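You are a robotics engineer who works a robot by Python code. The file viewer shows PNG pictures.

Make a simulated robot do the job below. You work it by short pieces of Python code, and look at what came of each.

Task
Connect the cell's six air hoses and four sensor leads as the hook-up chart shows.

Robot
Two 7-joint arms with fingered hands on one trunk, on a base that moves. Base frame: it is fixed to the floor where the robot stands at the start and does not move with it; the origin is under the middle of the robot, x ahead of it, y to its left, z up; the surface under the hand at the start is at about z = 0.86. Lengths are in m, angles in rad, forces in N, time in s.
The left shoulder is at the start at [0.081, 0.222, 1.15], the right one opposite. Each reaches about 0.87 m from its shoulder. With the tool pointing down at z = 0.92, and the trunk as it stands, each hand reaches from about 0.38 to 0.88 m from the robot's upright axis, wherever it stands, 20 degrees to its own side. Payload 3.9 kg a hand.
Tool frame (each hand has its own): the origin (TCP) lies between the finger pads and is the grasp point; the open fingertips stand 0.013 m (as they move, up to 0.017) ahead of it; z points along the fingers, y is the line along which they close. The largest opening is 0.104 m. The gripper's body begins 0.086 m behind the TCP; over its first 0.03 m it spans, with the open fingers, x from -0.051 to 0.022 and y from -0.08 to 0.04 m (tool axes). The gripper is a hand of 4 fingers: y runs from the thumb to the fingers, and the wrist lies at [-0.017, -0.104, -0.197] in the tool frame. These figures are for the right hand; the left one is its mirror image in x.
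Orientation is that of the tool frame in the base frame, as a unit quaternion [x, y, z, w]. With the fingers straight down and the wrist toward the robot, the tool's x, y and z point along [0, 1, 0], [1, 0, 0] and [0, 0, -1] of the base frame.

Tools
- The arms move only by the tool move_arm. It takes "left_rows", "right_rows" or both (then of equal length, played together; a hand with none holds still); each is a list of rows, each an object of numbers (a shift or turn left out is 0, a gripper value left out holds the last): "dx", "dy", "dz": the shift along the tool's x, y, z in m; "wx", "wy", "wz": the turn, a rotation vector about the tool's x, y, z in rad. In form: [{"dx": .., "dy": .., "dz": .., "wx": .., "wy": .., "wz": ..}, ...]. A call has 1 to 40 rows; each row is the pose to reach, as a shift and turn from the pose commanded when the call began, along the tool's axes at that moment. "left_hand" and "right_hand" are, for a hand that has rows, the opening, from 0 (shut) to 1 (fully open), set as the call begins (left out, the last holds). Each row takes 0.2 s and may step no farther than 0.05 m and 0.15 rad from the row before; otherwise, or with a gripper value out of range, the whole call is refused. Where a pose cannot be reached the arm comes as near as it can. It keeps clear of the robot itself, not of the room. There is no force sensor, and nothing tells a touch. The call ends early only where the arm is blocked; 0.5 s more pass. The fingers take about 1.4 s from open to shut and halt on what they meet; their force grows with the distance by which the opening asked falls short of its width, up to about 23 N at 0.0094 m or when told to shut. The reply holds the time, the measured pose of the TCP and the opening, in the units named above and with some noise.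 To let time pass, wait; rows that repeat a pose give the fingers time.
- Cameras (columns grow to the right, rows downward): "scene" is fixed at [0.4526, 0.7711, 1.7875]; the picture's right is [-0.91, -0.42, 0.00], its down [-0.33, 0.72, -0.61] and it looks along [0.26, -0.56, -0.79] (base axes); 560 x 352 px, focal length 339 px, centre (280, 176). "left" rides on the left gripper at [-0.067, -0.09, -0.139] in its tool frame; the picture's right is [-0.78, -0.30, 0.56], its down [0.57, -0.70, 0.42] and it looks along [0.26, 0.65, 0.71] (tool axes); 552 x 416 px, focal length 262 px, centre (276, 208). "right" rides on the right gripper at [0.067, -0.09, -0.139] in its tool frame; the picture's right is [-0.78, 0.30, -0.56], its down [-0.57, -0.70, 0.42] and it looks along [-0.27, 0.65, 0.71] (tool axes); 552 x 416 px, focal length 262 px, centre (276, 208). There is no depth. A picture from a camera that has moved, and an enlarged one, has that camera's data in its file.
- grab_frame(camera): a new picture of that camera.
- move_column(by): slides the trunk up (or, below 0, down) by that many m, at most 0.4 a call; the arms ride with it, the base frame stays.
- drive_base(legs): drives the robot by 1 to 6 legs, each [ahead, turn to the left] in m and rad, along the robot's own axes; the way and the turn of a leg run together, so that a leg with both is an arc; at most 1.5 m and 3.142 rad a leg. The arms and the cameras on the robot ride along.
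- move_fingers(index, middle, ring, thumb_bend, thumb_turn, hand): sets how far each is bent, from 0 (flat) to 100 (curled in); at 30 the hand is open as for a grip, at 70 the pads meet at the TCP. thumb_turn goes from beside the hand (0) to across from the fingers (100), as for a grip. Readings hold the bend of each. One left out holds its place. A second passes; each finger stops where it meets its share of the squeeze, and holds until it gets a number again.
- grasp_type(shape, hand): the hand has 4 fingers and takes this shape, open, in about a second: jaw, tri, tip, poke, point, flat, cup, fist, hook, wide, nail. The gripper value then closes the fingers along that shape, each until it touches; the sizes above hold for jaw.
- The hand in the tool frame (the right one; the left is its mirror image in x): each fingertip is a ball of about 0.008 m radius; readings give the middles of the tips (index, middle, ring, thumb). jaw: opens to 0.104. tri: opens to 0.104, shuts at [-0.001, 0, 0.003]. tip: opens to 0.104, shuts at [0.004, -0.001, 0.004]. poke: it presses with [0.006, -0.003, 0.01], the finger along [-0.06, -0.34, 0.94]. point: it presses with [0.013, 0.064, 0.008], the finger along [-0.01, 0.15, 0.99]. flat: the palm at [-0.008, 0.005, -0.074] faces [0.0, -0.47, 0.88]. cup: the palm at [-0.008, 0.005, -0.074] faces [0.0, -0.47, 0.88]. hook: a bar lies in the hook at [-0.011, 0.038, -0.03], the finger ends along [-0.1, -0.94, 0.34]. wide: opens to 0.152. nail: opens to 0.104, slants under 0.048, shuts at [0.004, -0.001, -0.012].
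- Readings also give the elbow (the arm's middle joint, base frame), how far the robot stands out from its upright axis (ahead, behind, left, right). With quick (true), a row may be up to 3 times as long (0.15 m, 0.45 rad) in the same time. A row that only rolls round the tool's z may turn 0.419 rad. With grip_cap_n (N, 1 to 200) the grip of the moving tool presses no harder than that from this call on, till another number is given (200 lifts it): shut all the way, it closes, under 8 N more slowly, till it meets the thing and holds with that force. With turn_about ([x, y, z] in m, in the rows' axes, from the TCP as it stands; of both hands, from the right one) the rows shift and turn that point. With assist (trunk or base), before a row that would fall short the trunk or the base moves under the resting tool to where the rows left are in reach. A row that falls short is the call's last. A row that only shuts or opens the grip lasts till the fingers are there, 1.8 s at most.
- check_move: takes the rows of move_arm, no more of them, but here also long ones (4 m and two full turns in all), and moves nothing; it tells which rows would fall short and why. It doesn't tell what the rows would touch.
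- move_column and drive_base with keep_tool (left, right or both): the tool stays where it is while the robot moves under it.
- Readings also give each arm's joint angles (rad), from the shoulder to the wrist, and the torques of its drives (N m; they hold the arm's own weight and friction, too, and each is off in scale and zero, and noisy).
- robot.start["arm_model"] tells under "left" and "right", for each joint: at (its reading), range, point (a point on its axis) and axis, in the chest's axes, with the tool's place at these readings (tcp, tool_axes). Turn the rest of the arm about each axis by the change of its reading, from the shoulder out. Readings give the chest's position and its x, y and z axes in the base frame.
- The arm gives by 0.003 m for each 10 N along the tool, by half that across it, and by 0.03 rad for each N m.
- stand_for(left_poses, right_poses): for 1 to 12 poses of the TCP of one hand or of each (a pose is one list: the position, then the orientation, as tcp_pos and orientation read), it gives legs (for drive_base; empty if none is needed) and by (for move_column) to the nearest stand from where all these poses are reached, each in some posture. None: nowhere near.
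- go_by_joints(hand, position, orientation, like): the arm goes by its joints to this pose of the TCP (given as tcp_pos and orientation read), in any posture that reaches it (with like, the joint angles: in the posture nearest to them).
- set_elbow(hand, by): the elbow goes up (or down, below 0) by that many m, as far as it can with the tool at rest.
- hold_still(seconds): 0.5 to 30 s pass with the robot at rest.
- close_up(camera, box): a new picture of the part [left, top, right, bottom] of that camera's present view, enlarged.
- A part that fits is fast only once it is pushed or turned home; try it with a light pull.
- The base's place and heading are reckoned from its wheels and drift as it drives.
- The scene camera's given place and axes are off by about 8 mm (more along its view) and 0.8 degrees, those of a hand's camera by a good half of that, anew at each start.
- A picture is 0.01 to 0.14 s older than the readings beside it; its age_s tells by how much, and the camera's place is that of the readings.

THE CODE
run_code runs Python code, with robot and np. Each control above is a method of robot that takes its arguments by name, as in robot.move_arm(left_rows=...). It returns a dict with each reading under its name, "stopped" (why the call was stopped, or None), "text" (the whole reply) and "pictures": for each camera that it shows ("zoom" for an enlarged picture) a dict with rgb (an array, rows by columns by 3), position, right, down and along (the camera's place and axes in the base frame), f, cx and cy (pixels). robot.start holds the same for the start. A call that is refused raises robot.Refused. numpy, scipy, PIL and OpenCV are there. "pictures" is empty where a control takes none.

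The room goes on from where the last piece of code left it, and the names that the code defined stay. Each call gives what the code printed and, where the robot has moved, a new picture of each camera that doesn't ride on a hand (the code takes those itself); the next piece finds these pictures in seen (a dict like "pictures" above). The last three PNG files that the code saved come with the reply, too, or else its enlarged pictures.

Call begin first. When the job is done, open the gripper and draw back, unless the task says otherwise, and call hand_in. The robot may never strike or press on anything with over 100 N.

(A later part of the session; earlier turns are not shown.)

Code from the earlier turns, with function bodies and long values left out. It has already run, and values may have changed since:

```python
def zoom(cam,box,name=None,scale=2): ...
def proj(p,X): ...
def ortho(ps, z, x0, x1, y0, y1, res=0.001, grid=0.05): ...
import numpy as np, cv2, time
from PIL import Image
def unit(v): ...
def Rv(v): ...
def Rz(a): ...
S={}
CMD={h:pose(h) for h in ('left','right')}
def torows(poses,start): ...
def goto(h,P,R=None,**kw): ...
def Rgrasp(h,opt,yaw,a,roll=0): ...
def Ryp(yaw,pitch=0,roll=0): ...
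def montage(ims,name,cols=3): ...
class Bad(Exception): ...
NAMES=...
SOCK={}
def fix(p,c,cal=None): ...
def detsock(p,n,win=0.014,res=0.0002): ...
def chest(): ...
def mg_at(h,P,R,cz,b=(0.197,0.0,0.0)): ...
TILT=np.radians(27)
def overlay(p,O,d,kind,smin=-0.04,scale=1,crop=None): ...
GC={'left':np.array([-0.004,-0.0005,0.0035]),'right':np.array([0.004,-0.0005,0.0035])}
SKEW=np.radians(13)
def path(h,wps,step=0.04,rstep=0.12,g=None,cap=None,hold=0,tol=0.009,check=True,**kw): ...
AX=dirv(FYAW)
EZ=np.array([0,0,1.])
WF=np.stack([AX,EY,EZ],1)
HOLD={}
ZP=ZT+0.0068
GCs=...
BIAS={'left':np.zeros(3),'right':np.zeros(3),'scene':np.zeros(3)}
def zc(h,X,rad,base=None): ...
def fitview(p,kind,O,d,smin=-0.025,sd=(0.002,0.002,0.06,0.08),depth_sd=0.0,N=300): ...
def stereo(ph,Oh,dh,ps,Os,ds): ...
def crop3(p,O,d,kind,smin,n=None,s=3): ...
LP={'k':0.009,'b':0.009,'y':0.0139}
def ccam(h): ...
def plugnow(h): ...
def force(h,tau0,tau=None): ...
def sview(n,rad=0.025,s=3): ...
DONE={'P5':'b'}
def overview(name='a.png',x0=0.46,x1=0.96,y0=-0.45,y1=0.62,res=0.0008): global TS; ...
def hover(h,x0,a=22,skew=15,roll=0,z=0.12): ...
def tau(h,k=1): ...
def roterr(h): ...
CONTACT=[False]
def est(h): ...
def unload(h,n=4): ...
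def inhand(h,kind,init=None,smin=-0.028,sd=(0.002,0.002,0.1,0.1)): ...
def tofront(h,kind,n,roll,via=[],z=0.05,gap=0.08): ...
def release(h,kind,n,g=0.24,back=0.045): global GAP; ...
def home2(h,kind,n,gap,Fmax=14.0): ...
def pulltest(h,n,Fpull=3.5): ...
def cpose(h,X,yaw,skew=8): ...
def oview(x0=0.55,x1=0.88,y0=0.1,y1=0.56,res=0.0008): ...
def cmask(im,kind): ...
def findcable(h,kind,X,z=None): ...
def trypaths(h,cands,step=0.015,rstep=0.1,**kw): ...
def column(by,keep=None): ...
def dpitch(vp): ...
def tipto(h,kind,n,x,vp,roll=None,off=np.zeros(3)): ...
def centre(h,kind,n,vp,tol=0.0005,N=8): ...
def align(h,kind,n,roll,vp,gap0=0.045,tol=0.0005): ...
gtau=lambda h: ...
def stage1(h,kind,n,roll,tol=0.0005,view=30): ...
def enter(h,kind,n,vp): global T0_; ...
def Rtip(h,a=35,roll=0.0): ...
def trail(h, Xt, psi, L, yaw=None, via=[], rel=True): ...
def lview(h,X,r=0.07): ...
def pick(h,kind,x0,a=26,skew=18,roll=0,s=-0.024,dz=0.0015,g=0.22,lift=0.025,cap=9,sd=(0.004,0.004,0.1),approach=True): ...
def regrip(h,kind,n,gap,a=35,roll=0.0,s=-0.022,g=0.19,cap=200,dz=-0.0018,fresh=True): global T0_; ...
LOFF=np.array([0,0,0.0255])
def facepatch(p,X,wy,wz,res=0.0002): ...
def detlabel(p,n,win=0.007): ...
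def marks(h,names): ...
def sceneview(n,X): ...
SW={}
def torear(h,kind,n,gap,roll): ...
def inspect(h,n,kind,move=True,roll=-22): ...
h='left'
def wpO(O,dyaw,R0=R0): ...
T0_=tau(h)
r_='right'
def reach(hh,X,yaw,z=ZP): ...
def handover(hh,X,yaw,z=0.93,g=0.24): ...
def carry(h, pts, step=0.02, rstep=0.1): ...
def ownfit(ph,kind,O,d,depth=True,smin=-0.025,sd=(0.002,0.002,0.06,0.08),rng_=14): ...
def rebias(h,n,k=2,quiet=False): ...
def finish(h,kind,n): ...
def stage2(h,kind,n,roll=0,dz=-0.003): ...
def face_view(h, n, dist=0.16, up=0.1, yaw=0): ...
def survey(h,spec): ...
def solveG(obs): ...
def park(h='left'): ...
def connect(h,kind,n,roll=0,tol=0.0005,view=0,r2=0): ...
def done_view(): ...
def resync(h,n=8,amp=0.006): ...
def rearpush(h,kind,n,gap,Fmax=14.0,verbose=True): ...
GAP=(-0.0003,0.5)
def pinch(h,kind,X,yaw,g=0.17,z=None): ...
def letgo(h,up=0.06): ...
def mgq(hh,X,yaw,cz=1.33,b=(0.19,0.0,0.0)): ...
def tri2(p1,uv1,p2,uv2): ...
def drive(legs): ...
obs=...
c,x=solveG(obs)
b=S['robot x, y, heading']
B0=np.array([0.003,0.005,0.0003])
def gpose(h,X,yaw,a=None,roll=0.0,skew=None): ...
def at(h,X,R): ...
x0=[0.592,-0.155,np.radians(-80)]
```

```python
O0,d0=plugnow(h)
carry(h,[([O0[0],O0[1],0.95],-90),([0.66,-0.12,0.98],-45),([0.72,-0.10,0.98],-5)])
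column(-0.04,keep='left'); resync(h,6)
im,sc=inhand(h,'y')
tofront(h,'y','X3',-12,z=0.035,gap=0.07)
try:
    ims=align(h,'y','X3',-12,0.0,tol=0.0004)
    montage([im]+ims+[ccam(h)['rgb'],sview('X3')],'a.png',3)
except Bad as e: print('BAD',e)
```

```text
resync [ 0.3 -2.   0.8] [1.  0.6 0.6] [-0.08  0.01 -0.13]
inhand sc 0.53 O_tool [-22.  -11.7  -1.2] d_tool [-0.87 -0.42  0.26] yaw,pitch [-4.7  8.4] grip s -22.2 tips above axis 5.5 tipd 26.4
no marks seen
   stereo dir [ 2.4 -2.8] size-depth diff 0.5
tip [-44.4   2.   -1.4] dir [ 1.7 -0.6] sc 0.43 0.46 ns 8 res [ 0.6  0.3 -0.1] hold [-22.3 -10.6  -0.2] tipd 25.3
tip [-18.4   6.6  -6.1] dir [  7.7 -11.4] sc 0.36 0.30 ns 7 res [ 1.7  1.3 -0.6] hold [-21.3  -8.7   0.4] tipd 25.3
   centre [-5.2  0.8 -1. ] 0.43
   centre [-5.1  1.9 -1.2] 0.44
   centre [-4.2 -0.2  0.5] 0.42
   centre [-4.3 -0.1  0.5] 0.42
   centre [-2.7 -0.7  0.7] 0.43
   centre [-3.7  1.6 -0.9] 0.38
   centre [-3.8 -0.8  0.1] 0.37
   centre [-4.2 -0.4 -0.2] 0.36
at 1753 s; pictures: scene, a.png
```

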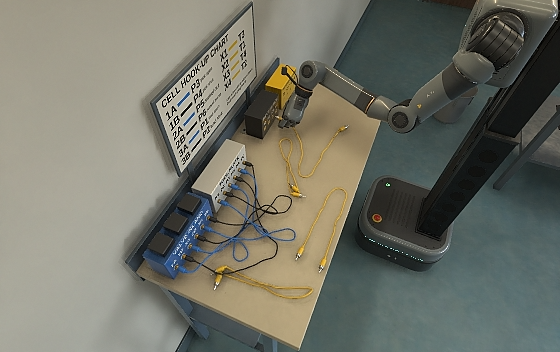

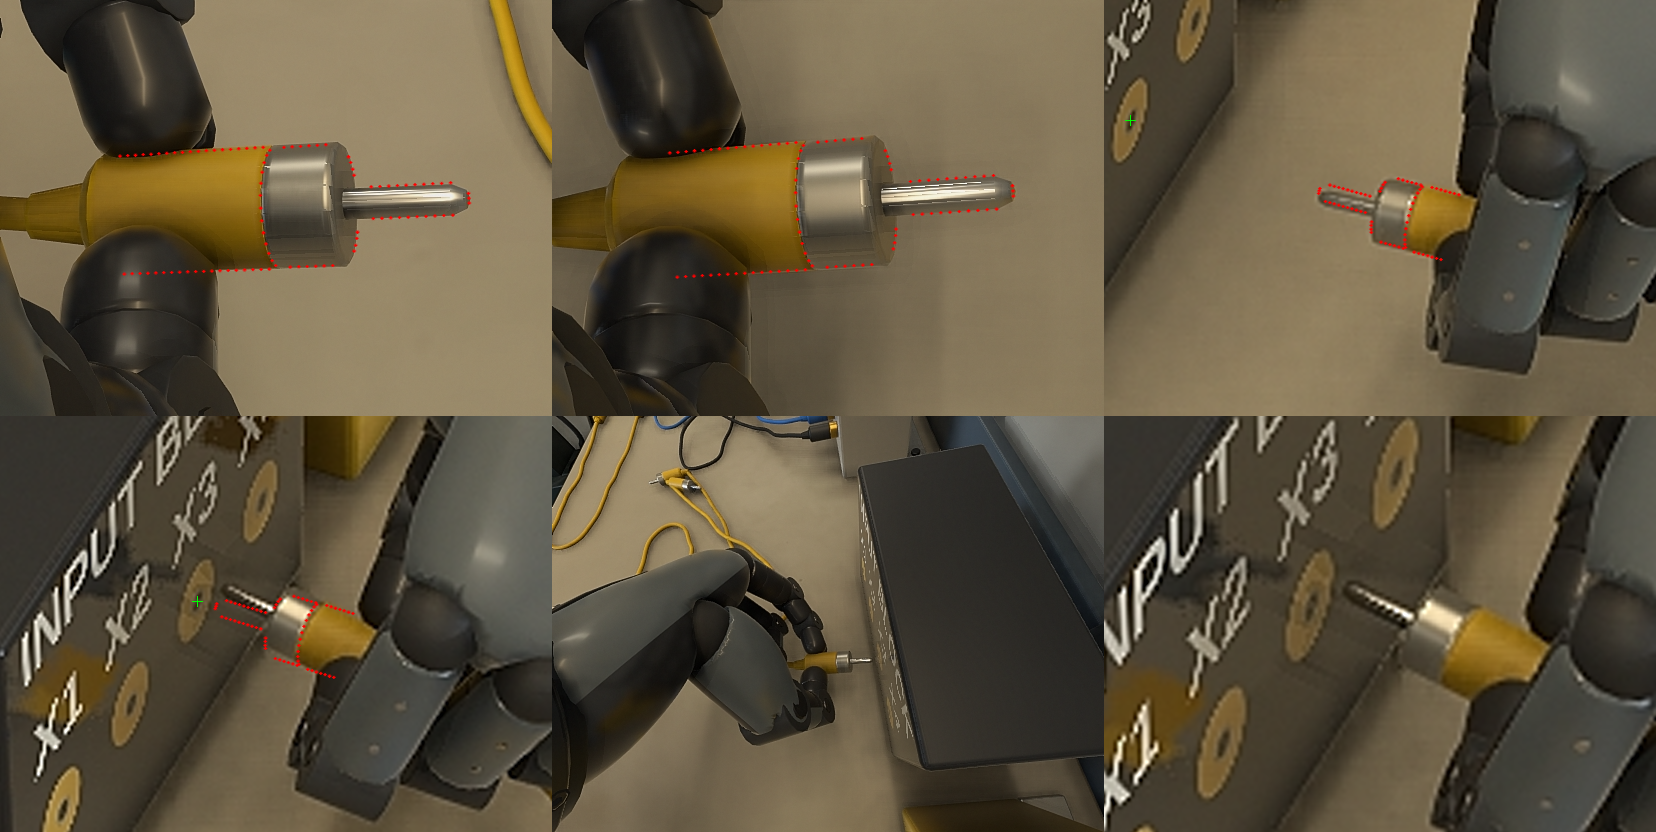

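```python
goto(h,CMD[h][0]-0.04*AX,None,step=0.015)
HOLD[h]=(np.array([-0.0223,-0.0106,-0.0002]),unit([-0.87,-0.41,0.27])); BIAS[h]=B0.copy()
def holdfit(h,kind,n,roll,gaps=(0.075,0.06,0.068),verbose=True):
    Hs=[];ims=[];Bs=[]
    for i,gp in enumerate(gaps):
        goto(h,*tipto(h,kind,n,-gp,0,roll,off=np.array([0,0,0.004*(i%2)])),step=0.02,hold=1)
        seen=rebias(h,n,k=3,quiet=True)
        O,d=plugnow(h); ps,ns=sceneview(n,0.5*(O+SOCK[n])); ph=zc(h,O-0.004*d,0.03)
        Oh,dh,s1=ownfit(ph,kind,O,d,depth=False,rng_=6)
        Os,ds,s2=fitview(ps,kind,Oh,dh,smin=-0.018,sd=(0.0015,0.0015,0.04,0.02))
        A,B,dst=stereo(ph,Oh,dh,ps,Os,ds); P,R=est(h)
        ok=s1>0.38 and s2>0.36 and np.degrees(np.linalg.norm(np.cross(dst,d)))<9
        if verbose: print('  hf',seen,'bias',(BIAS[h]@WF*1000).round(1),'sc %.2f %.2f'%(s1,s2),'own',np.degrees(dh@WF)[1:].round(1),'st',np.degrees(dst@WF)[1:].round(1),'O',(R.T@(A+0.008*dst-P)*1000).round(1),'skew',((B-A)@WF*1000).round(1))
        if ok:
            Hs.append((R.T@(A+0.008*dst-P),R.T@dst)); HOLD[h]=(np.mean([a for a,b in Hs],0),unit(np.mean([b for a,b in Hs],0)))
        if seen: Bs.append(BIAS[h].copy())
        ims=[overlay(ph,Oh,dh,kind,-0.025),crop3(ps,Os,ds,kind,-0.018,n)]
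    if Bs: BIAS[h]=np.mean(Bs,0)
    if not Hs or not Bs: montage(ims,'a.png'); raise Bad('holdfit failed')
    return ims
ims=holdfit(h,'y','X3',-12); print(HOLD[h]); montage(ims+[ccam(h)['rgb']],'a.png',3)
```

```text
hf True bias [1.9 7.4 1. ] sc 0.45 0.44 own [ 1.7 -0.8] st [ 2.3 -2.8] O [-22.7 -11.3  -1.2] skew [ 0.4  0.2 -0.1]
  hf True bias [1.3 7.1 0.6] sc 0.43 0.44 own [-0.3  0.9] st [ 0.  -0.2] O [-22.6 -11.1  -1. ] skew [ 0.6  0.3 -0.1]
  hf True bias [1.  6.6 0.1] sc 0.43 0.44 own [-0.5  1.8] st [ 0.2 -0.3] O [-22.5 -10.8  -0.6] skew [ 1.1  0.5 -0.1]
(array([-0.0226, -0.0111, -0.0009]), array([-0.875 , -0.3692,  0.3131]))
at 1757 s; pictures: scene, a.png
```

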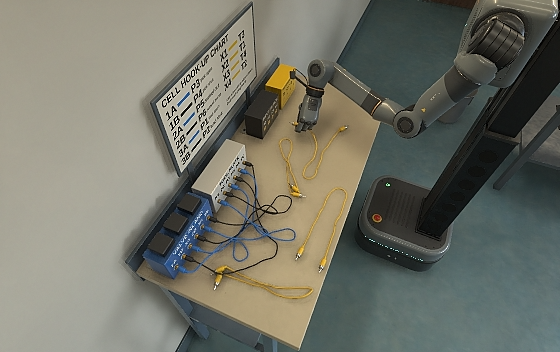

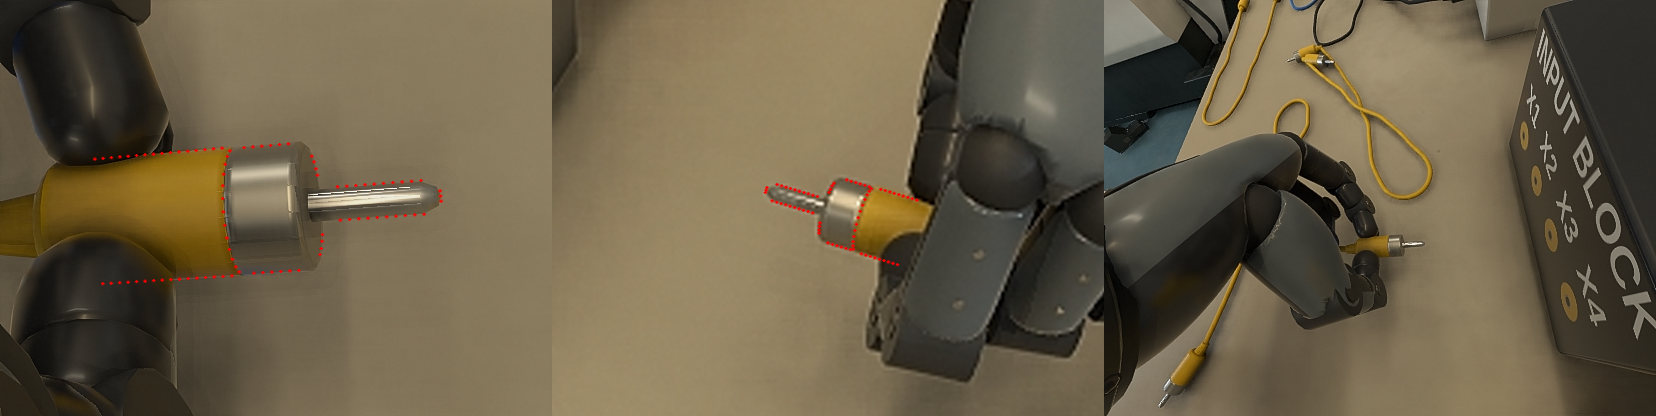

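```python
def seetip(h,kind,n,upd_bias=0.6):
    # scene view of the held plug: sideways and axial offset from the predicted place
    O,d=plugnow(h); Lp=LP[kind]; ps,ns=sceneview(n,0.5*(O+SOCK[n]))
    Os,ds,s2=fitview(ps,kind,O,d,smin=-0.018,sd=(0.0012,0.001,0.015,0.008))
    r=unit(O-ps['position']); e2=unit(np.cross(r,AX)); dlt=(Os+0.003*ds)-(O+0.003*d)
    t=np.linalg.lstsq(np.stack([AX,e2,r],1),dlt,rcond=None)[0]; res=t[0]*AX+t[1]*e2
    good=s2>0.3 and abs(t[1])<0.003 and abs(t[0])<0.005
    tip=O+Lp*d+(res if good else 0)
    if good: BIAS[h]=BIAS[h]+upd_bias*res
    return (tip-SOCK[n])@WF,s2,good,crop3(ps,Os,ds,kind,-0.018,n),t[:2]
def centre2(h,kind,n,tol=0.0005,N=10):
    goto(h,*tipto(h,kind,n,-0.014,0),step=0.012,hold=1); seetip(h,kind,n); off=np.zeros(3)
    for i in range(N):
        goto(h,*tipto(h,kind,n,-0.003-0.001*(i%2),0,off=off),step=0.01,check=False)
        e,sc,good,im,t=seetip(h,kind,n); print('   centre',(e*1000).round(1),'%.2f'%sc,(t*1000).round(1))
        if not good: montage([im],'a.png'); raise Bad('poor scene fit')
        if np.hypot(e[1],e[2])<tol*(1+0.1*i): break
        off=off-0.4*(WF@np.r_[0,e[1:]])
    return im
im=centre2(h,'y','X3'); montage([im,sview('X3'),zc(h,SOCK['X3']-0.012*AX,0.03)['rgb']],'a.png',3)
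```

```text
centre [-1.9  1.7 -1.2] 0.36 [ 0.3 -0.9]
   centre [-3.9  0.3 -0.3] 0.38 [ 0.2 -0.3]
at 1760 s; pictures: scene, a.png
```

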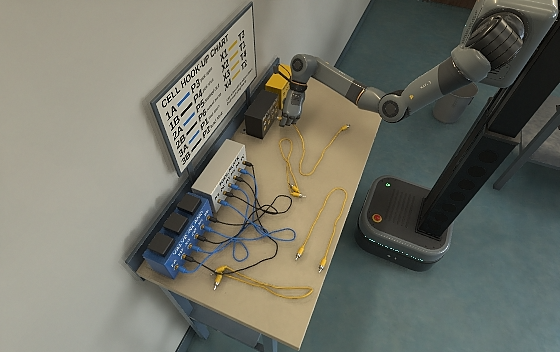

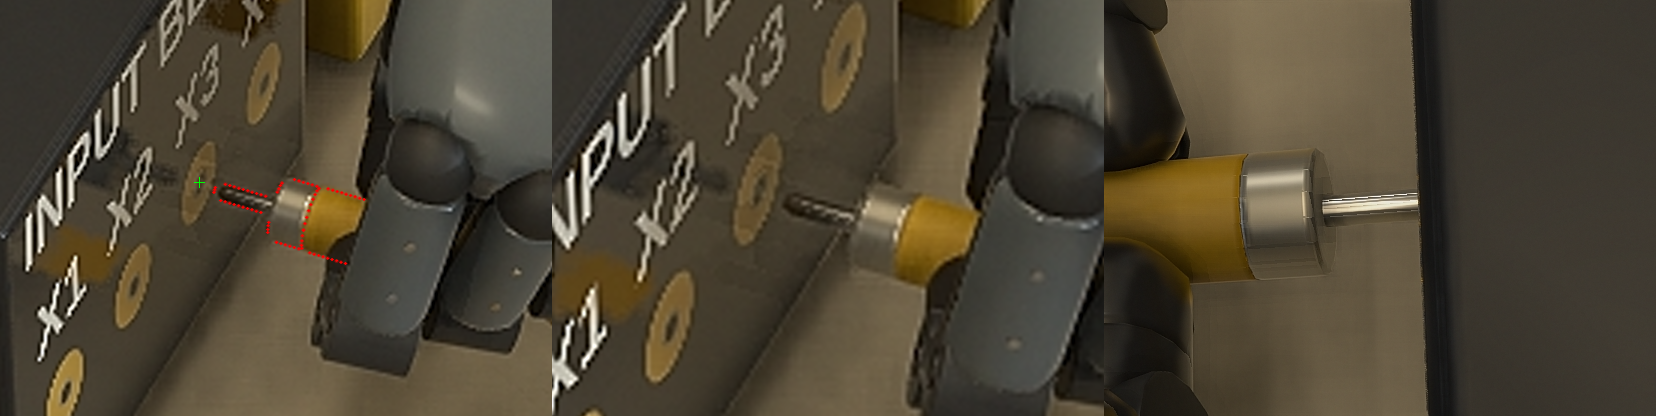

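```python
def enter2(h,kind,n):
    global T0_
    T0_=tau(h); Lp=LP[kind]; O,d=plugnow(h); e=(O+Lp*d-SOCK[n])@AX; ok=False; CONTACT[0]=False
    for k,st in enumerate([-e+0.0012,0.0015,0.0015,0.0015,0.0015]):
        goto(h,CMD[h][0]+st*AX,CMD[h][1],check=False)
        F=force(h,T0_); t,sc,good,im,dl=seetip(h,kind,n,upd_bias=0); O,d=plugnow(h)
        print('  tip',(t*1000).round(1),'sc %.2f'%sc,'hand',((O+Lp*d-SOCK[n])@WF*1000).round(1),'F',F.round(1))
        if good and t[0]>0.0028 and abs(dl[1])<0.0015 and F[0]<4.5: ok=True; break
        if F[0]>4.5: break
    return ok,im
ok,im=enter2(h,'y','X3'); print(ok); montage([im,sview('X3'),zc(h,SOCK['X3']-0.012*AX,0.03)['rgb']],'a.png',3)
```

```text
tip [ 2.4  0.2 -0.4] sc 0.37 hand [ 1.8 -0.2 -0.1] F [ 0.  -0.1 -1.3]
  tip [ 3.1 -0.1 -0.7] sc 0.37 hand [ 2.8  0.1 -1. ] F [ 1.7 -0.1 -0.3]
True
at 1761 s; pictures: scene, a.png
```

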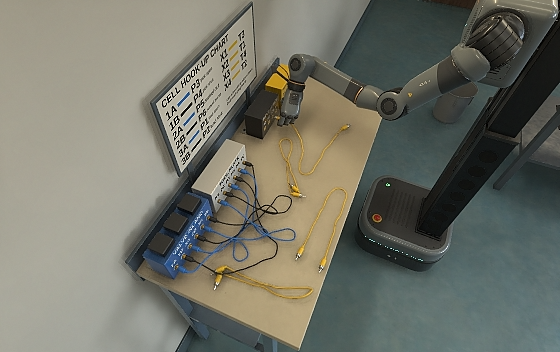

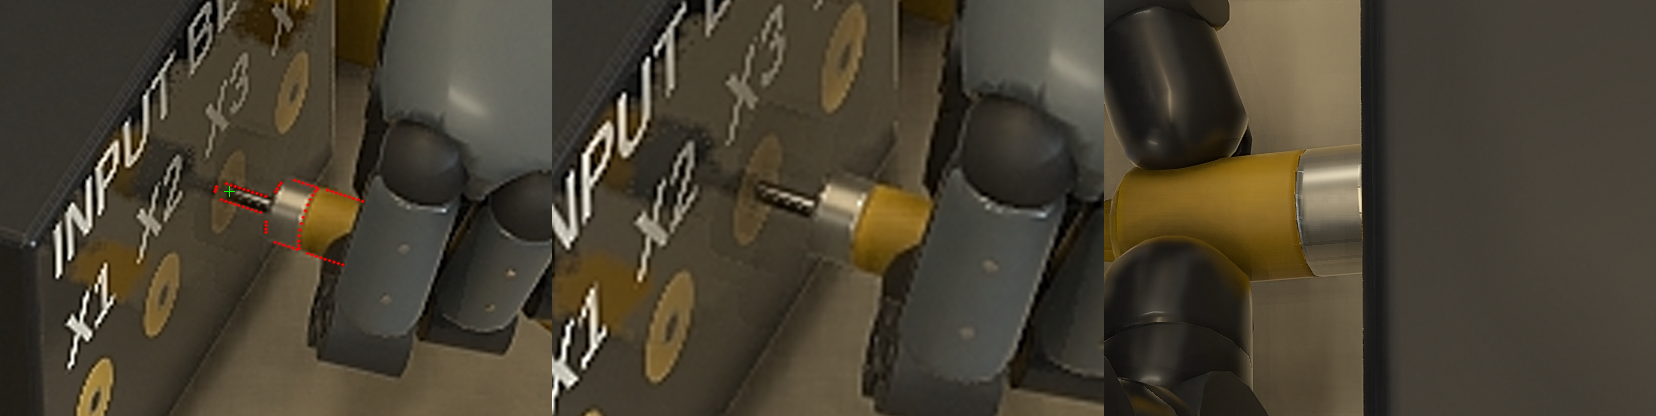

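```python
def push1(h,kind,n,Fmax=7.0):
    CONTACT[0]=True; log=[]
    for k in range(12):
        e=(plugnow(h)[0]-SOCK[n])@WF; F=force(h,T0_); log.append((round(float(e[0])*1000,1),round(float(F[0]),1)))
        if F[0]>Fmax or e[0]>0.001: break
        goto(h,CMD[h][0]+0.0018*AX-0.4*(WF@np.r_[0,e[1:]]),CMD[h][1],check=False,tol=0.014)
    print('  push1',log,F.round(1)); unload(h,2); CONTACT[0]=False
push1(h,'y','X3')
t,sc,good,im,dl=seetip(h,'y','X3',upd_bias=0); print(t*1000,sc,good)
montage([im,sview('X3'),zc(h,SOCK['X3']-0.02*AX,0.03)['rgb']],'a.png',3)
```

```text
push1 [(-11.2, 1.7), (-10.7, 2.1), (-8.6, 3.5), (-8.7, 4.4), (-5.5, 3.7), (-4.7, 4.0), (-4.1, 7.3)] [ 7.3  0.4 -0.7]
[9.4115 0.8831 0.9265] 0.24134584274944018 False
at 1766 s; pictures: scene, a.png
```

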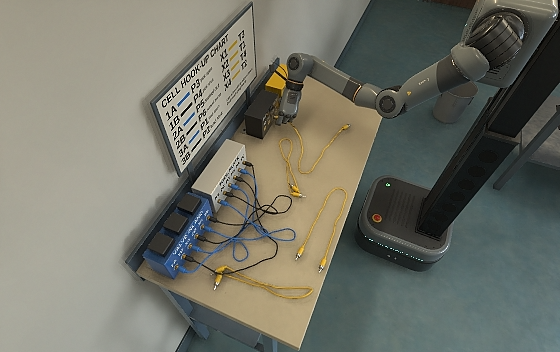

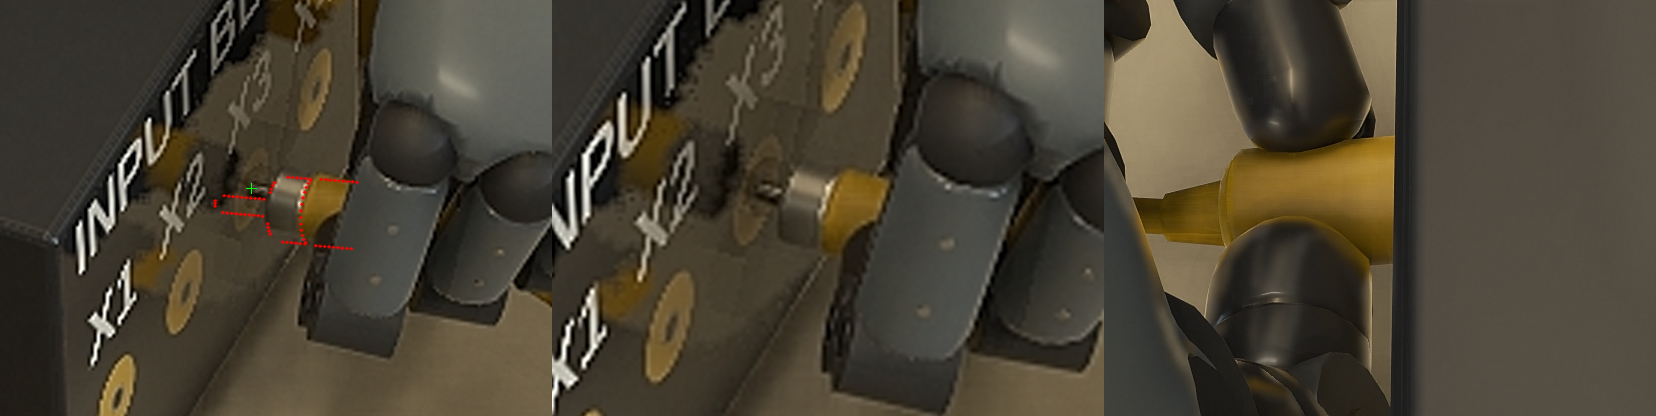

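```python
ims=release(h,'y','X3',g=0.24,back=0.055); montage(ims+[ccam(h)['rgb']],'a.png',3); print(GAP)
```

```text
bias [ 2.8  7.7 -0.4] 4 maxres 0.49
SEAT X3 [-6.5  0.6 -1.2] [ 0.2 -2.8] sc 0.50
(np.float64(-0.006539493485917531), np.float64(0.4956792917498569))
at 1770 s; pictures: scene, a.png
```

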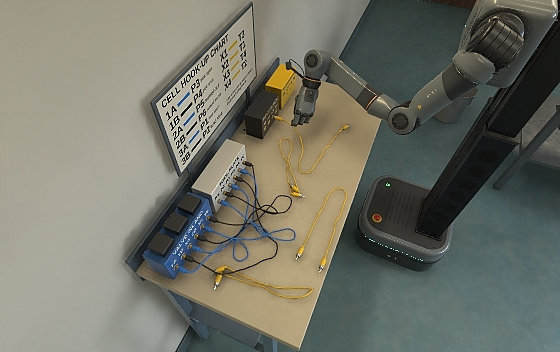

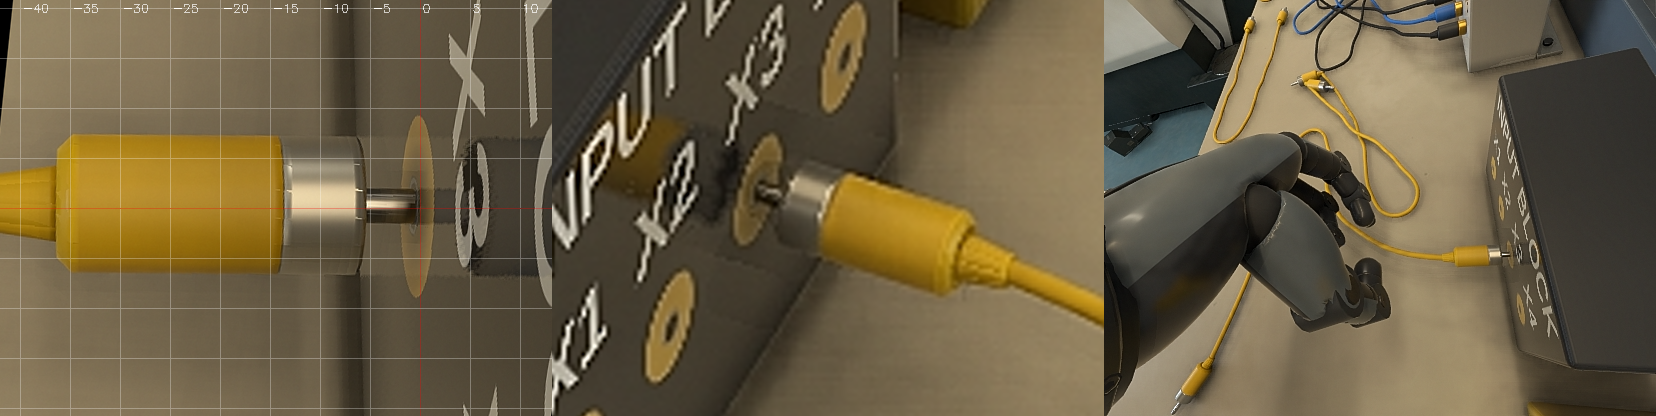

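```python
try: ims=stage2(h,'y','X3',-8,dz=-0.0015); montage(ims,'a.png',3)
except Bad as e: print('BAD',e)
```

```text
bias [1.8 7.8 0.3] 4 maxres 0.40
  tips off [ 0.6 -0.2  0. ]
  gripped 15.9 [ 1.8 -0.8 -0.4]
  gap/dir/F -6.2/(3,-0)/2 -6.2/(3,-1)/6 -6.5/(2,-2)/9 -5.6/(2,-1)/12 -4.9/(-1,4)/13 -4.8/(1,-4)/14 -2.7/(0,-1)/10 -2.4/(-1,2)/10 -0.6/(-1,3)/11 -0.2/(-2,5)/15 -0.1/(-2,5)/13 -0.7/(-1,-0)/13 -0.3/(-2,3)/17 F [16.8 -1.8  2.2] sc 0.41
pushed -0.3 True 13.1
bias [1.8 7.8 1.2] 4 maxres 0.38
SEAT X3 [-4.2  1.7 -5.3] [  5.8 -30. ] sc 0.41
INSPECT X3 gap -0.45 dir [-2.1  1. ] sc 0.38
at 1795 s; pictures: scene, a.png
```

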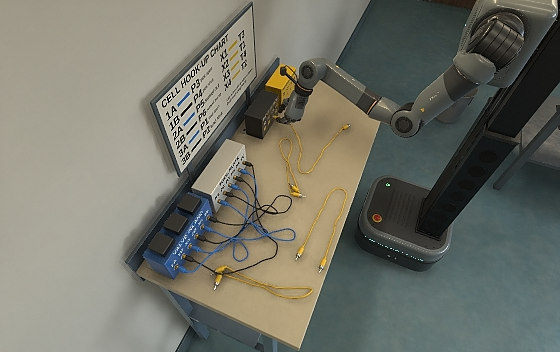

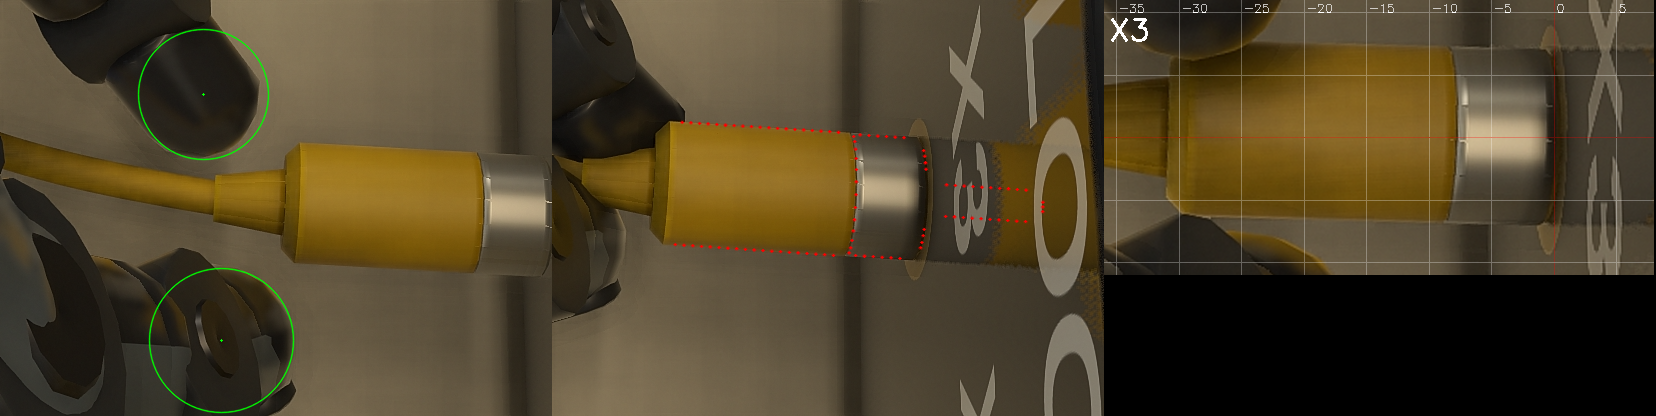

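```python
B0=np.array([0.002,0.0065,0.0003])
def park(h='left'):
    P,R=CMD[h]; Pu=np.array([min(P[0],0.74),P[1],max(P[2],1.0)]); by=S['robot x, y, heading'][1]
    path(h,[(Pu,R),(np.array([0.40,0.60+by,1.02]),Ryp(50,0))])
def overview(name='a.png',x0=0.46,x1=0.96,y0=-0.45,y1=0.62,res=0.0008):
    global TS
    TS=[fix(zoom('scene',b),'scene') for b in ([240,65,400,166],[200,120,360,221],[135,180,275,268],[215,180,355,268],[135,245,335,352])]
    o=ortho(TS,ZP,x0,x1,y0,y1,res); Image.fromarray(o).save(name)
done_view()
```

```text
at 1803 s; pictures: scene, a.png
```

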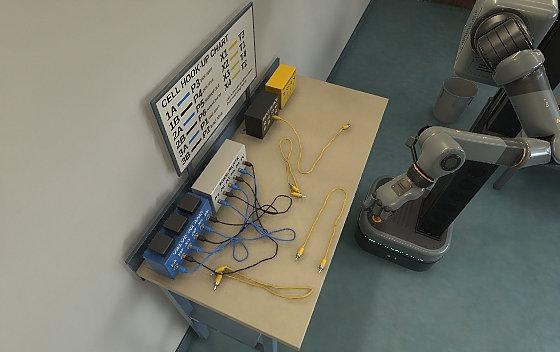

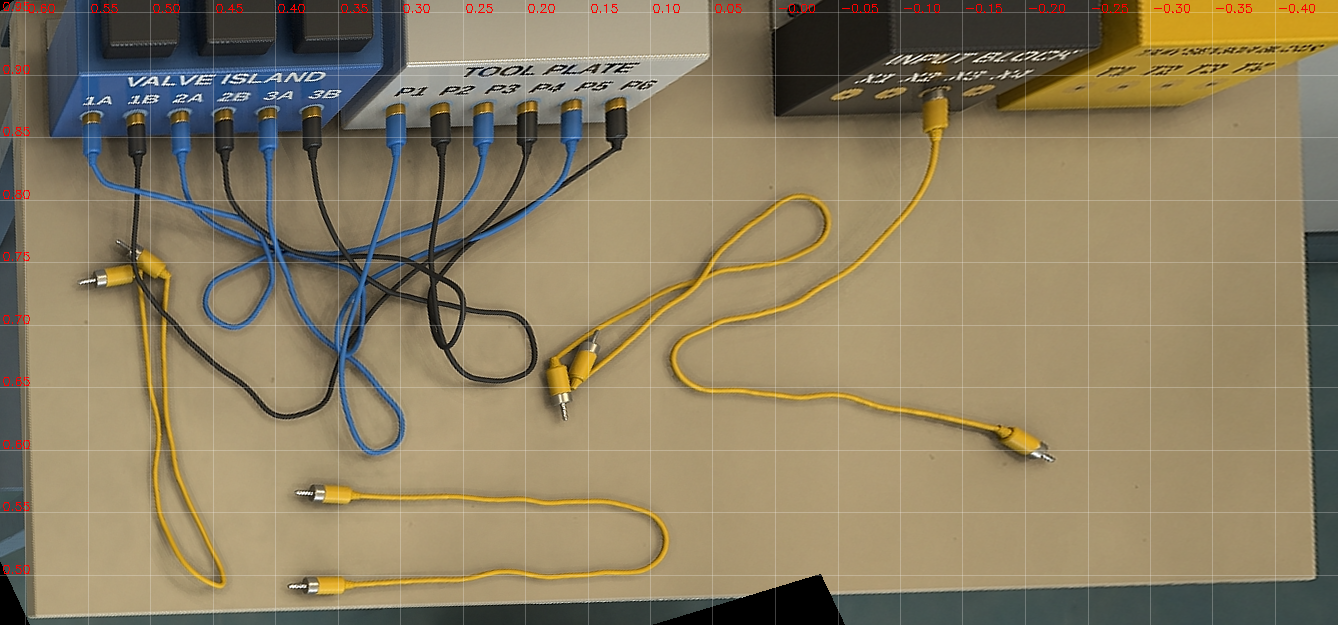

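```python
def getplug(kind,x0,via=[],**k):
    x0=[x0[0],x0[1],np.radians(x0[2])]
    path(h,via+[hover(h,x0,a=26,skew=k.get('skew',18),z=0.10)],step=0.04)
    k.setdefault('sd',(0.006,0.006,0.12)); return pick(h,kind,x0,**k)
try:
    column(0.03)
    ims=getplug('y',[0.605,-0.202,-125],via=[hover(h,[0.58,0.0,np.radians(-60)],a=26,skew=18,z=0.16)])
    O0,d0=plugnow(h)
    carry(h,[([O0[0],O0[1],0.95],-125),([0.66,-0.27,0.98],-70),([0.72,-0.30,0.98],-25)])
    column(-0.03,keep='left'); resync(h,6)
    im,sc=inhand(h,'y')
    tofront(h,'y','T4',-20,z=0.03,gap=0.085)
    i2=holdfit(h,'y','T4',-20)
    i3=centre2(h,'y','T4')
    montage([ims[1],im]+i2+[i3,sview('T4')],'a.png',3)
except Bad as e: print('BAD',e)
```

```text
seen [ 0.6053 -0.1952] -121.1 sc 0.50
  down [ 1.3 -0.   1.7] [2.3 1. ]
  closed 25.9 [3.  1.4]
inhand sc 0.46 O_tool [-24.1  -9.7   0.8] d_tool [-0.87 -0.27  0.4 ] yaw,pitch [-119.    1.] grip s -24.0 tips above axis 4.0 tipd 25.4
resync [-1.   0.  -2.3] [0.7 0.4 0.8] [ 0.15  0.06 -0.1 ]
inhand sc 0.58 O_tool [-24.7  -9.    1.1] d_tool [-0.9  -0.28  0.33] yaw,pitch [-25.3   5.4] grip s -24.0 tips above axis 5.2 tipd 24.9
  hf True bias [ 5.   5.4 -0.6] sc 0.48 0.46 own [-0.3 -0. ] st [ 0.1 -1.9] O [-25.4 -10.4  -0.8] skew [ 0.1  0.  -0. ]
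  hf True bias [ 4.9  5.9 -0.1] sc 0.47 0.46 own [-1.2  0.7] st [-1.   0.1] O [-24.7 -10.8  -0.1] skew [ 0.3  0.1 -0. ]
  hf True bias [ 4.5  6.2 -0.1] sc 0.45 0.47 own [-1.9  0.7] st [-1.7 -0.5] O [-24.4 -11.5  -0.2] skew [-0. -0.  0.]
   centre [-1.4 -0.4  2.4] 0.48 [-1.2 -1.2]
   centre [-1.9 -0.2  1.2] 0.47 [1.  1.4]
   centre [0.1 0.  0. ] 0.47 [2.6 0.6]
at 1833 s; pictures: scene, a.png
```

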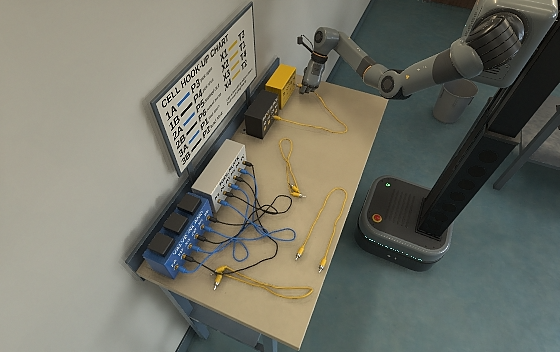

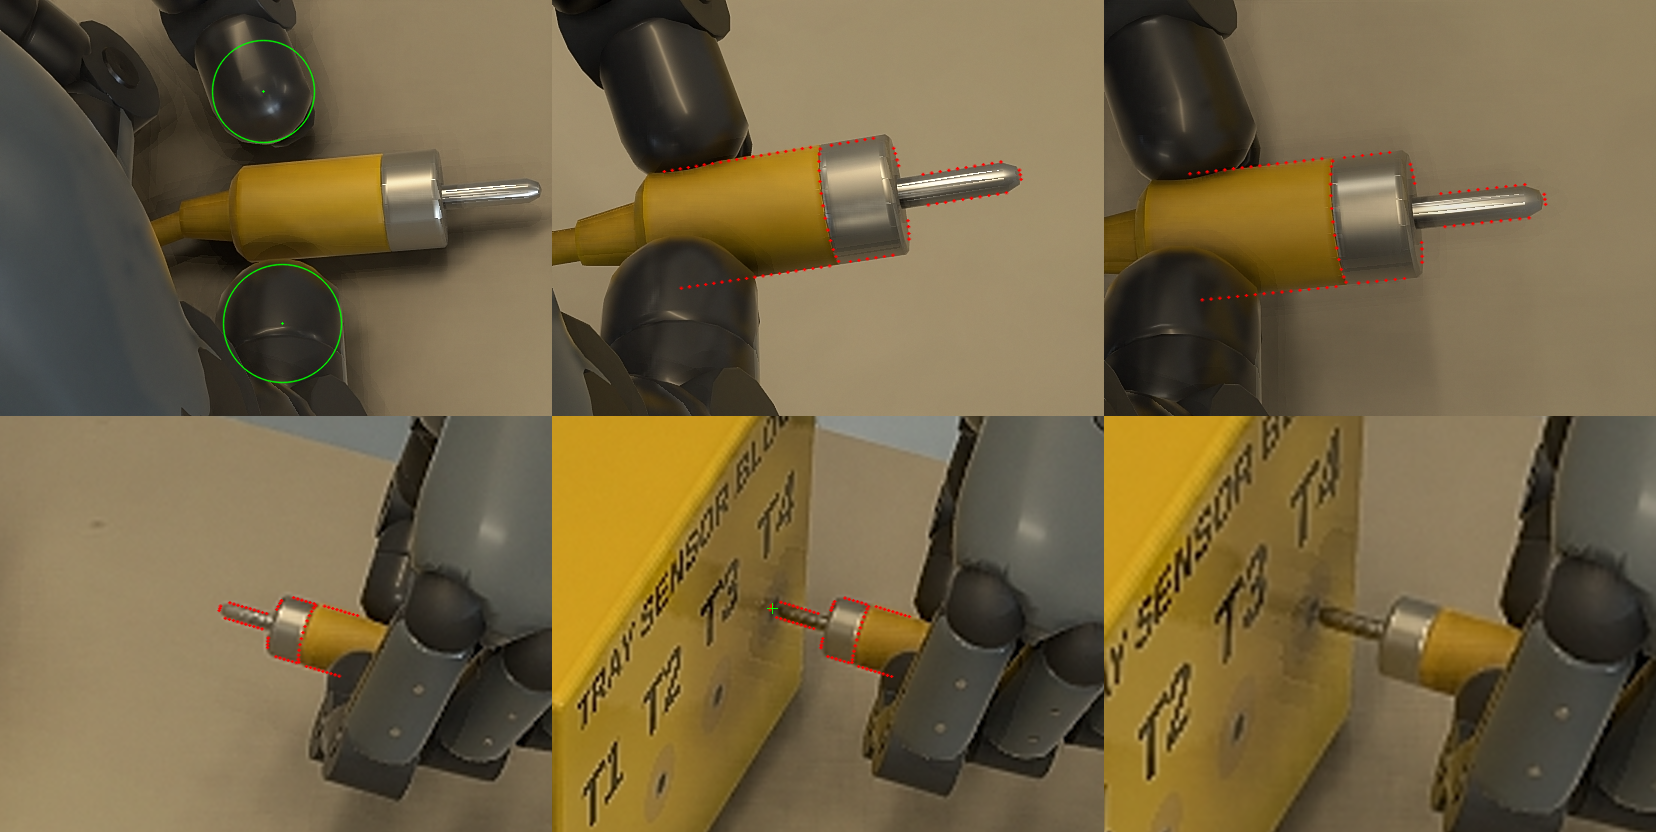

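```python
for rep in range(3):
    ps=zc('scene',SOCK['T4']-0.006*AX,0.03); o=[]
    for m in NAMES[[k for k in NAMES if 'T1' in NAMES[k]][0]]:
        for nm,r,X in (('h',detsock(ps,m,win=0.004) if m not in DONE else None,SOCK[m]),('L',detlabel(ps,m,win=0.004),SOCK[m]+LOFF)):
            if r: o.append('%s%s %s %.2f'%(nm,m,((r[0]-proj(ps,X))/ps['f']*1460).round(1),r[1]))
    print(o)
print({k:(v*1460).round(2) for k,v in SW.items()})
for rep in range(4):
    e,sc,good,im,t=seetip(h,'y','T4',upd_bias=0); print((e*1000).round(1),'%.2f'%sc,(t*1000).round(1),(SW['T4']*1460).round(1))
w,ok=facepatch(ps,SOCK['T3']+0.012*EZ,0.06,0.03); Image.fromarray(np.clip(w,0,255).astype(np.uint8)).resize((1200,600)).save('a.png')
```

```text
['hT1 [-0.4  0.7] 0.95', 'LT1 [-0.8  0.7] 0.93', 'hT2 [-0.5  0.8] 0.94', 'LT2 [-0.8  0.8] 0.91', 'hT3 [-0.5  1. ] 0.91', 'LT3 [-0.8  1. ] 0.86', 'LT4 [-1.   1.2] 0.89']
['hT1 [-0.4  0.7] 0.95', 'LT1 [-0.8  0.7] 0.93', 'hT2 [-0.5  0.8] 0.94', 'LT2 [-0.8  0.8] 0.92', 'hT3 [-0.5  1. ] 0.91', 'LT3 [-0.8  1. ] 0.86', 'LT4 [-1.   1.2] 0.89']
['hT1 [-0.4  0.7] 0.95', 'LT1 [-0.8  0.7] 0.93', 'hT2 [-0.5  0.8] 0.94', 'LT2 [-0.8  0.8] 0.92', 'hT3 [-0.5  1. ] 0.91', 'LT3 [-0.8  1. ] 0.86', 'LT4 [-1.   1.2] 0.89']
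{'1A': array([0.52, 0.17, 0.2 ]), '3A': array([-0.31,  0.32, -0.37]), 'P2': array([-0.26,  0.45, -0.37]), 'P6': array([-0.6 ,  0.57, -0.68]), 'X2': array([-0.49,  0.03, -0.23]), 'T3': array([-1.01, -0.04, -0.44]), '2B': array([-0.19,  0.2 , -0.29]), '3B': array([-0.21,  0.51, -0.33]), 'P1': array([-0.32,  0.42, -0.36]), 'X3': array([-0.41,  0.11, -0.2 ]), 'T4': array([-1.06,  0.05, -0.58])}
[0.1 0.  0.1] 0.47 [1.1 0.3] [-1.1  0.  -0.6]
[ 0.1 -0.   0.1] 0.47 [1.1 0.3] [-1.1  0.  -0.6]
[ 0.2 -0.   0.1] 0.47 [1.1 0.3] [-1.1  0.  -0.6]
[ 0.2 -0.   0.1] 0.47 [1.1 0.3] [-1.1  0.  -0.6]
at 1833 s; pictures: a.png
```

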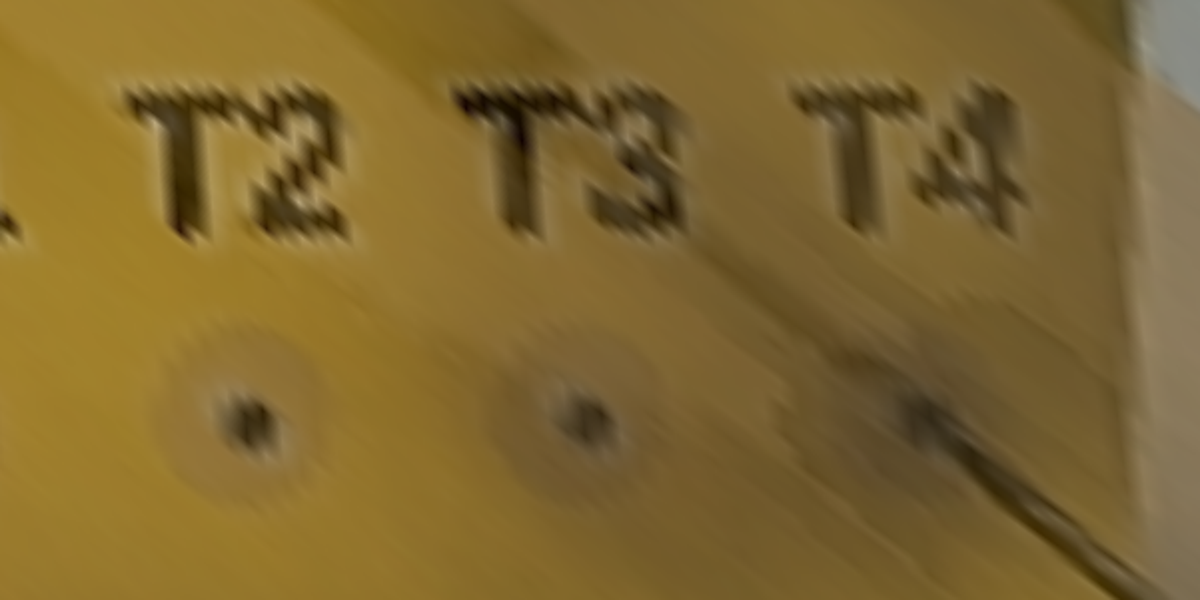

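```python
ok,im=enter2(h,'y','T4'); print(ok); montage([im,sview('T4'),zc(h,SOCK['T4']-0.012*AX,0.03)['rgb']],'a.png',3)
```

```text
tip [ 0.9 -0.6  0.2] sc 0.46 hand [ 1.3 -0.5  0.2] F [-0.1 -0.1 -0. ]
  tip [1.3 0.2 0.3] sc 0.44 hand [3.  0.3 0.2] F [0.4 0.3 0.1]
  tip [ 3.  -0.3 -0.1] sc 0.43 hand [ 3.9 -0.3 -0. ] F [ 1.  -0.   0.5]
True
at 1834 s; pictures: scene, a.png
```

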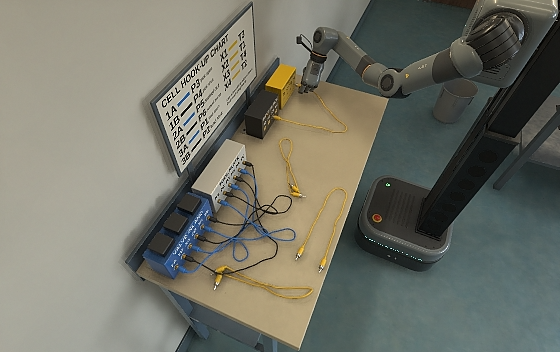

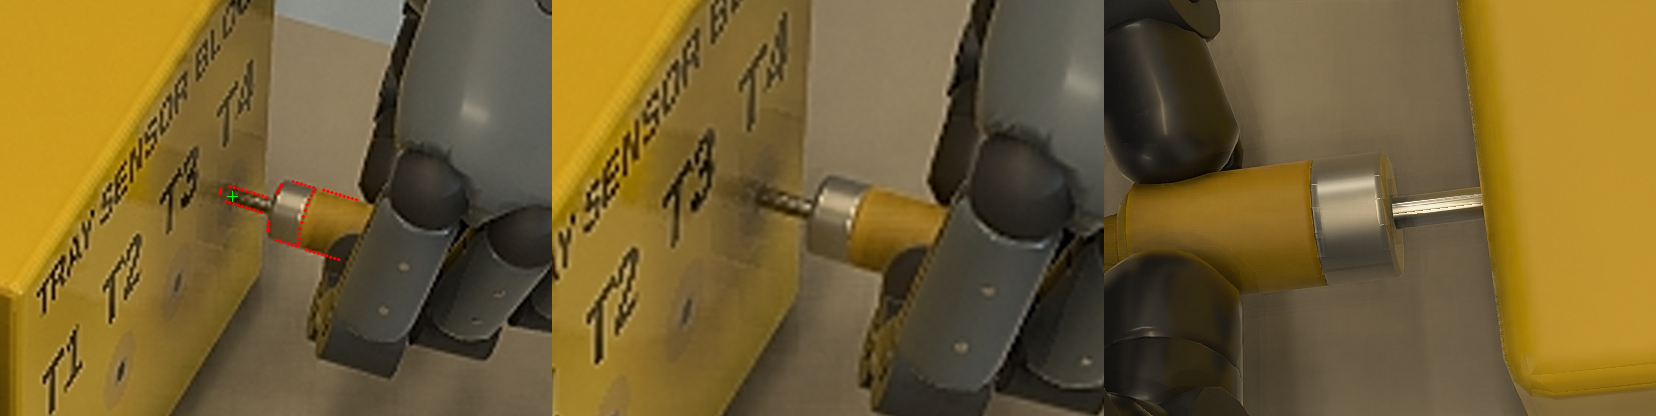

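```python
push1(h,'y','T4')
t,sc,good,im,dl=seetip(h,'y','T4',upd_bias=0); print(t*1000,sc,good,dl*1000)
i0=sview('T4')
if t[0]>0.0055 and (good or t[0]>0.008):
    ims=[i0]+release(h,'y','T4',g=0.24,back=0.055); montage(ims,'a.png',3); print(GAP)
    for roll in (-8,-15,-22):
        R=Rtip(h,35,roll); P=SOCK['T4']-0.03*AX-R@GCs['tip']-BIAS[h]; print(roll,'%.2f'%mg_at(h,P,R,chest()[0][2],S['robot x, y, heading']),robot.check_move(left_rows=torows([(P,R)],CMD[h]))['text'][:60])
else: montage([im,i0],'a.png',2)
```

```text
push1 [(-9.8, 1.0), (-8.6, 2.9), (-6.7, 4.0), (-6.2, 4.4), (-3.6, 4.1), (-2.5, 6.6), (-0.8, 8.3)] [8.3 0.4 0. ]
[ 8.8736  0.0613 -0.2082] 0.36081873482660615 True [-2.7229 -1.0295]
bias [ 5.1  6.8 -0.7] 4 maxres 0.32
SEAT T4 [-5.1 -0.  -0.6] [-0.2  4.4] sc 0.48
(np.float64(-0.0050580572756898584), np.float64(0.4838155854223978))
-8 0.15 every row is in reach
left fingertips at the last pose, as n
-15 0.17 every row is in reach
left fingertips at the last pose, as n
-22 0.20 every row is in reach
left fingertips at the last pose, as n
at 1843 s; pictures: scene, a.png
```

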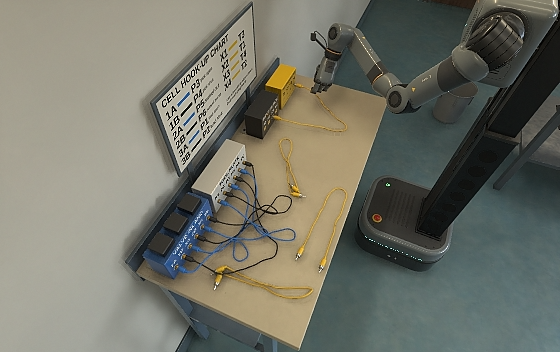

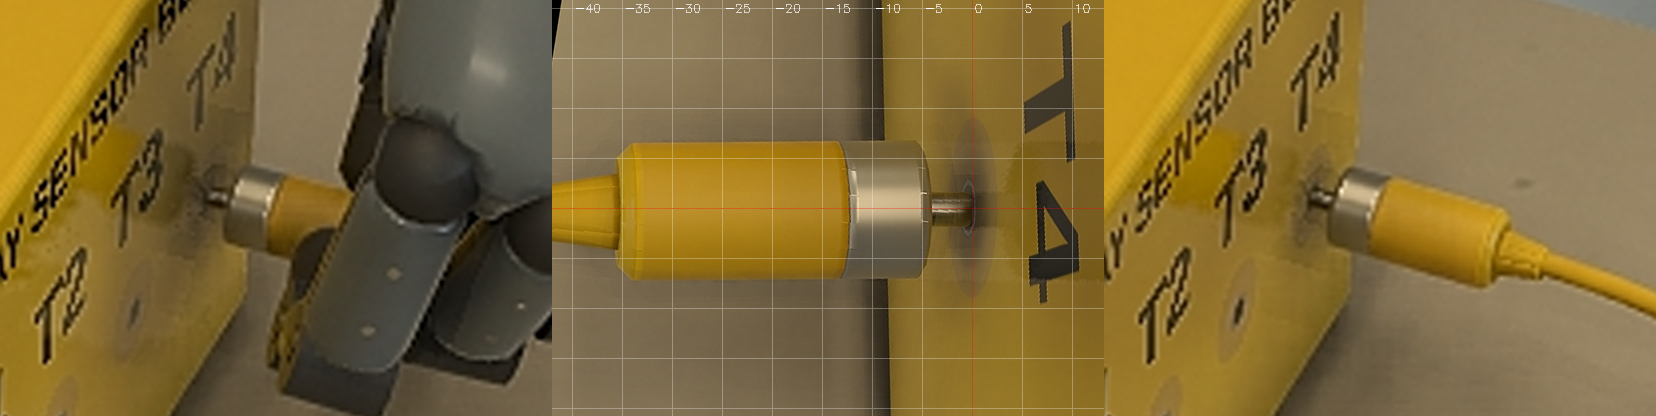

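```python
try: ims=stage2(h,'y','T4',-12,dz=-0.0005); montage(ims,'a.png',3)
except Bad as e: print('BAD',e)
```

```text
bias [ 5.2  7.3 -0.2] 4 maxres 0.39
  tips off [1.3 0.3 0.2]
  gripped 17.1 [-0.7 -0.6 -0.8]
  gap/dir/F -5.4/(-0,4)/-1 -5.6/(1,-1)/4 -4.0/(-0,7)/8 -4.0/(-0,5)/8 -5.0/(1,1)/9 -4.2/(1,-2)/12 -2.9/(0,4)/13 -0.9/(0,2)/10 1.1/(-2,5)/12 2.1/(-2,5)/15 2.0/(-2,4)/13 1.3/(-1,2)/15 1.1/(-1,-0)/16 F [15.7 -2.3  1.6] sc 0.42
pushed 1.1 True 18.7
bias [ 4.9  6.8 -0.2] 4 maxres 0.42
SEAT T4 [ 0.5 -0.8  1.3] [-3.7  7.9] sc 0.34
INSPECT T4 gap 0.09 dir [-0.7  3. ] sc 0.36
at 1865 s; pictures: scene, a.png
```

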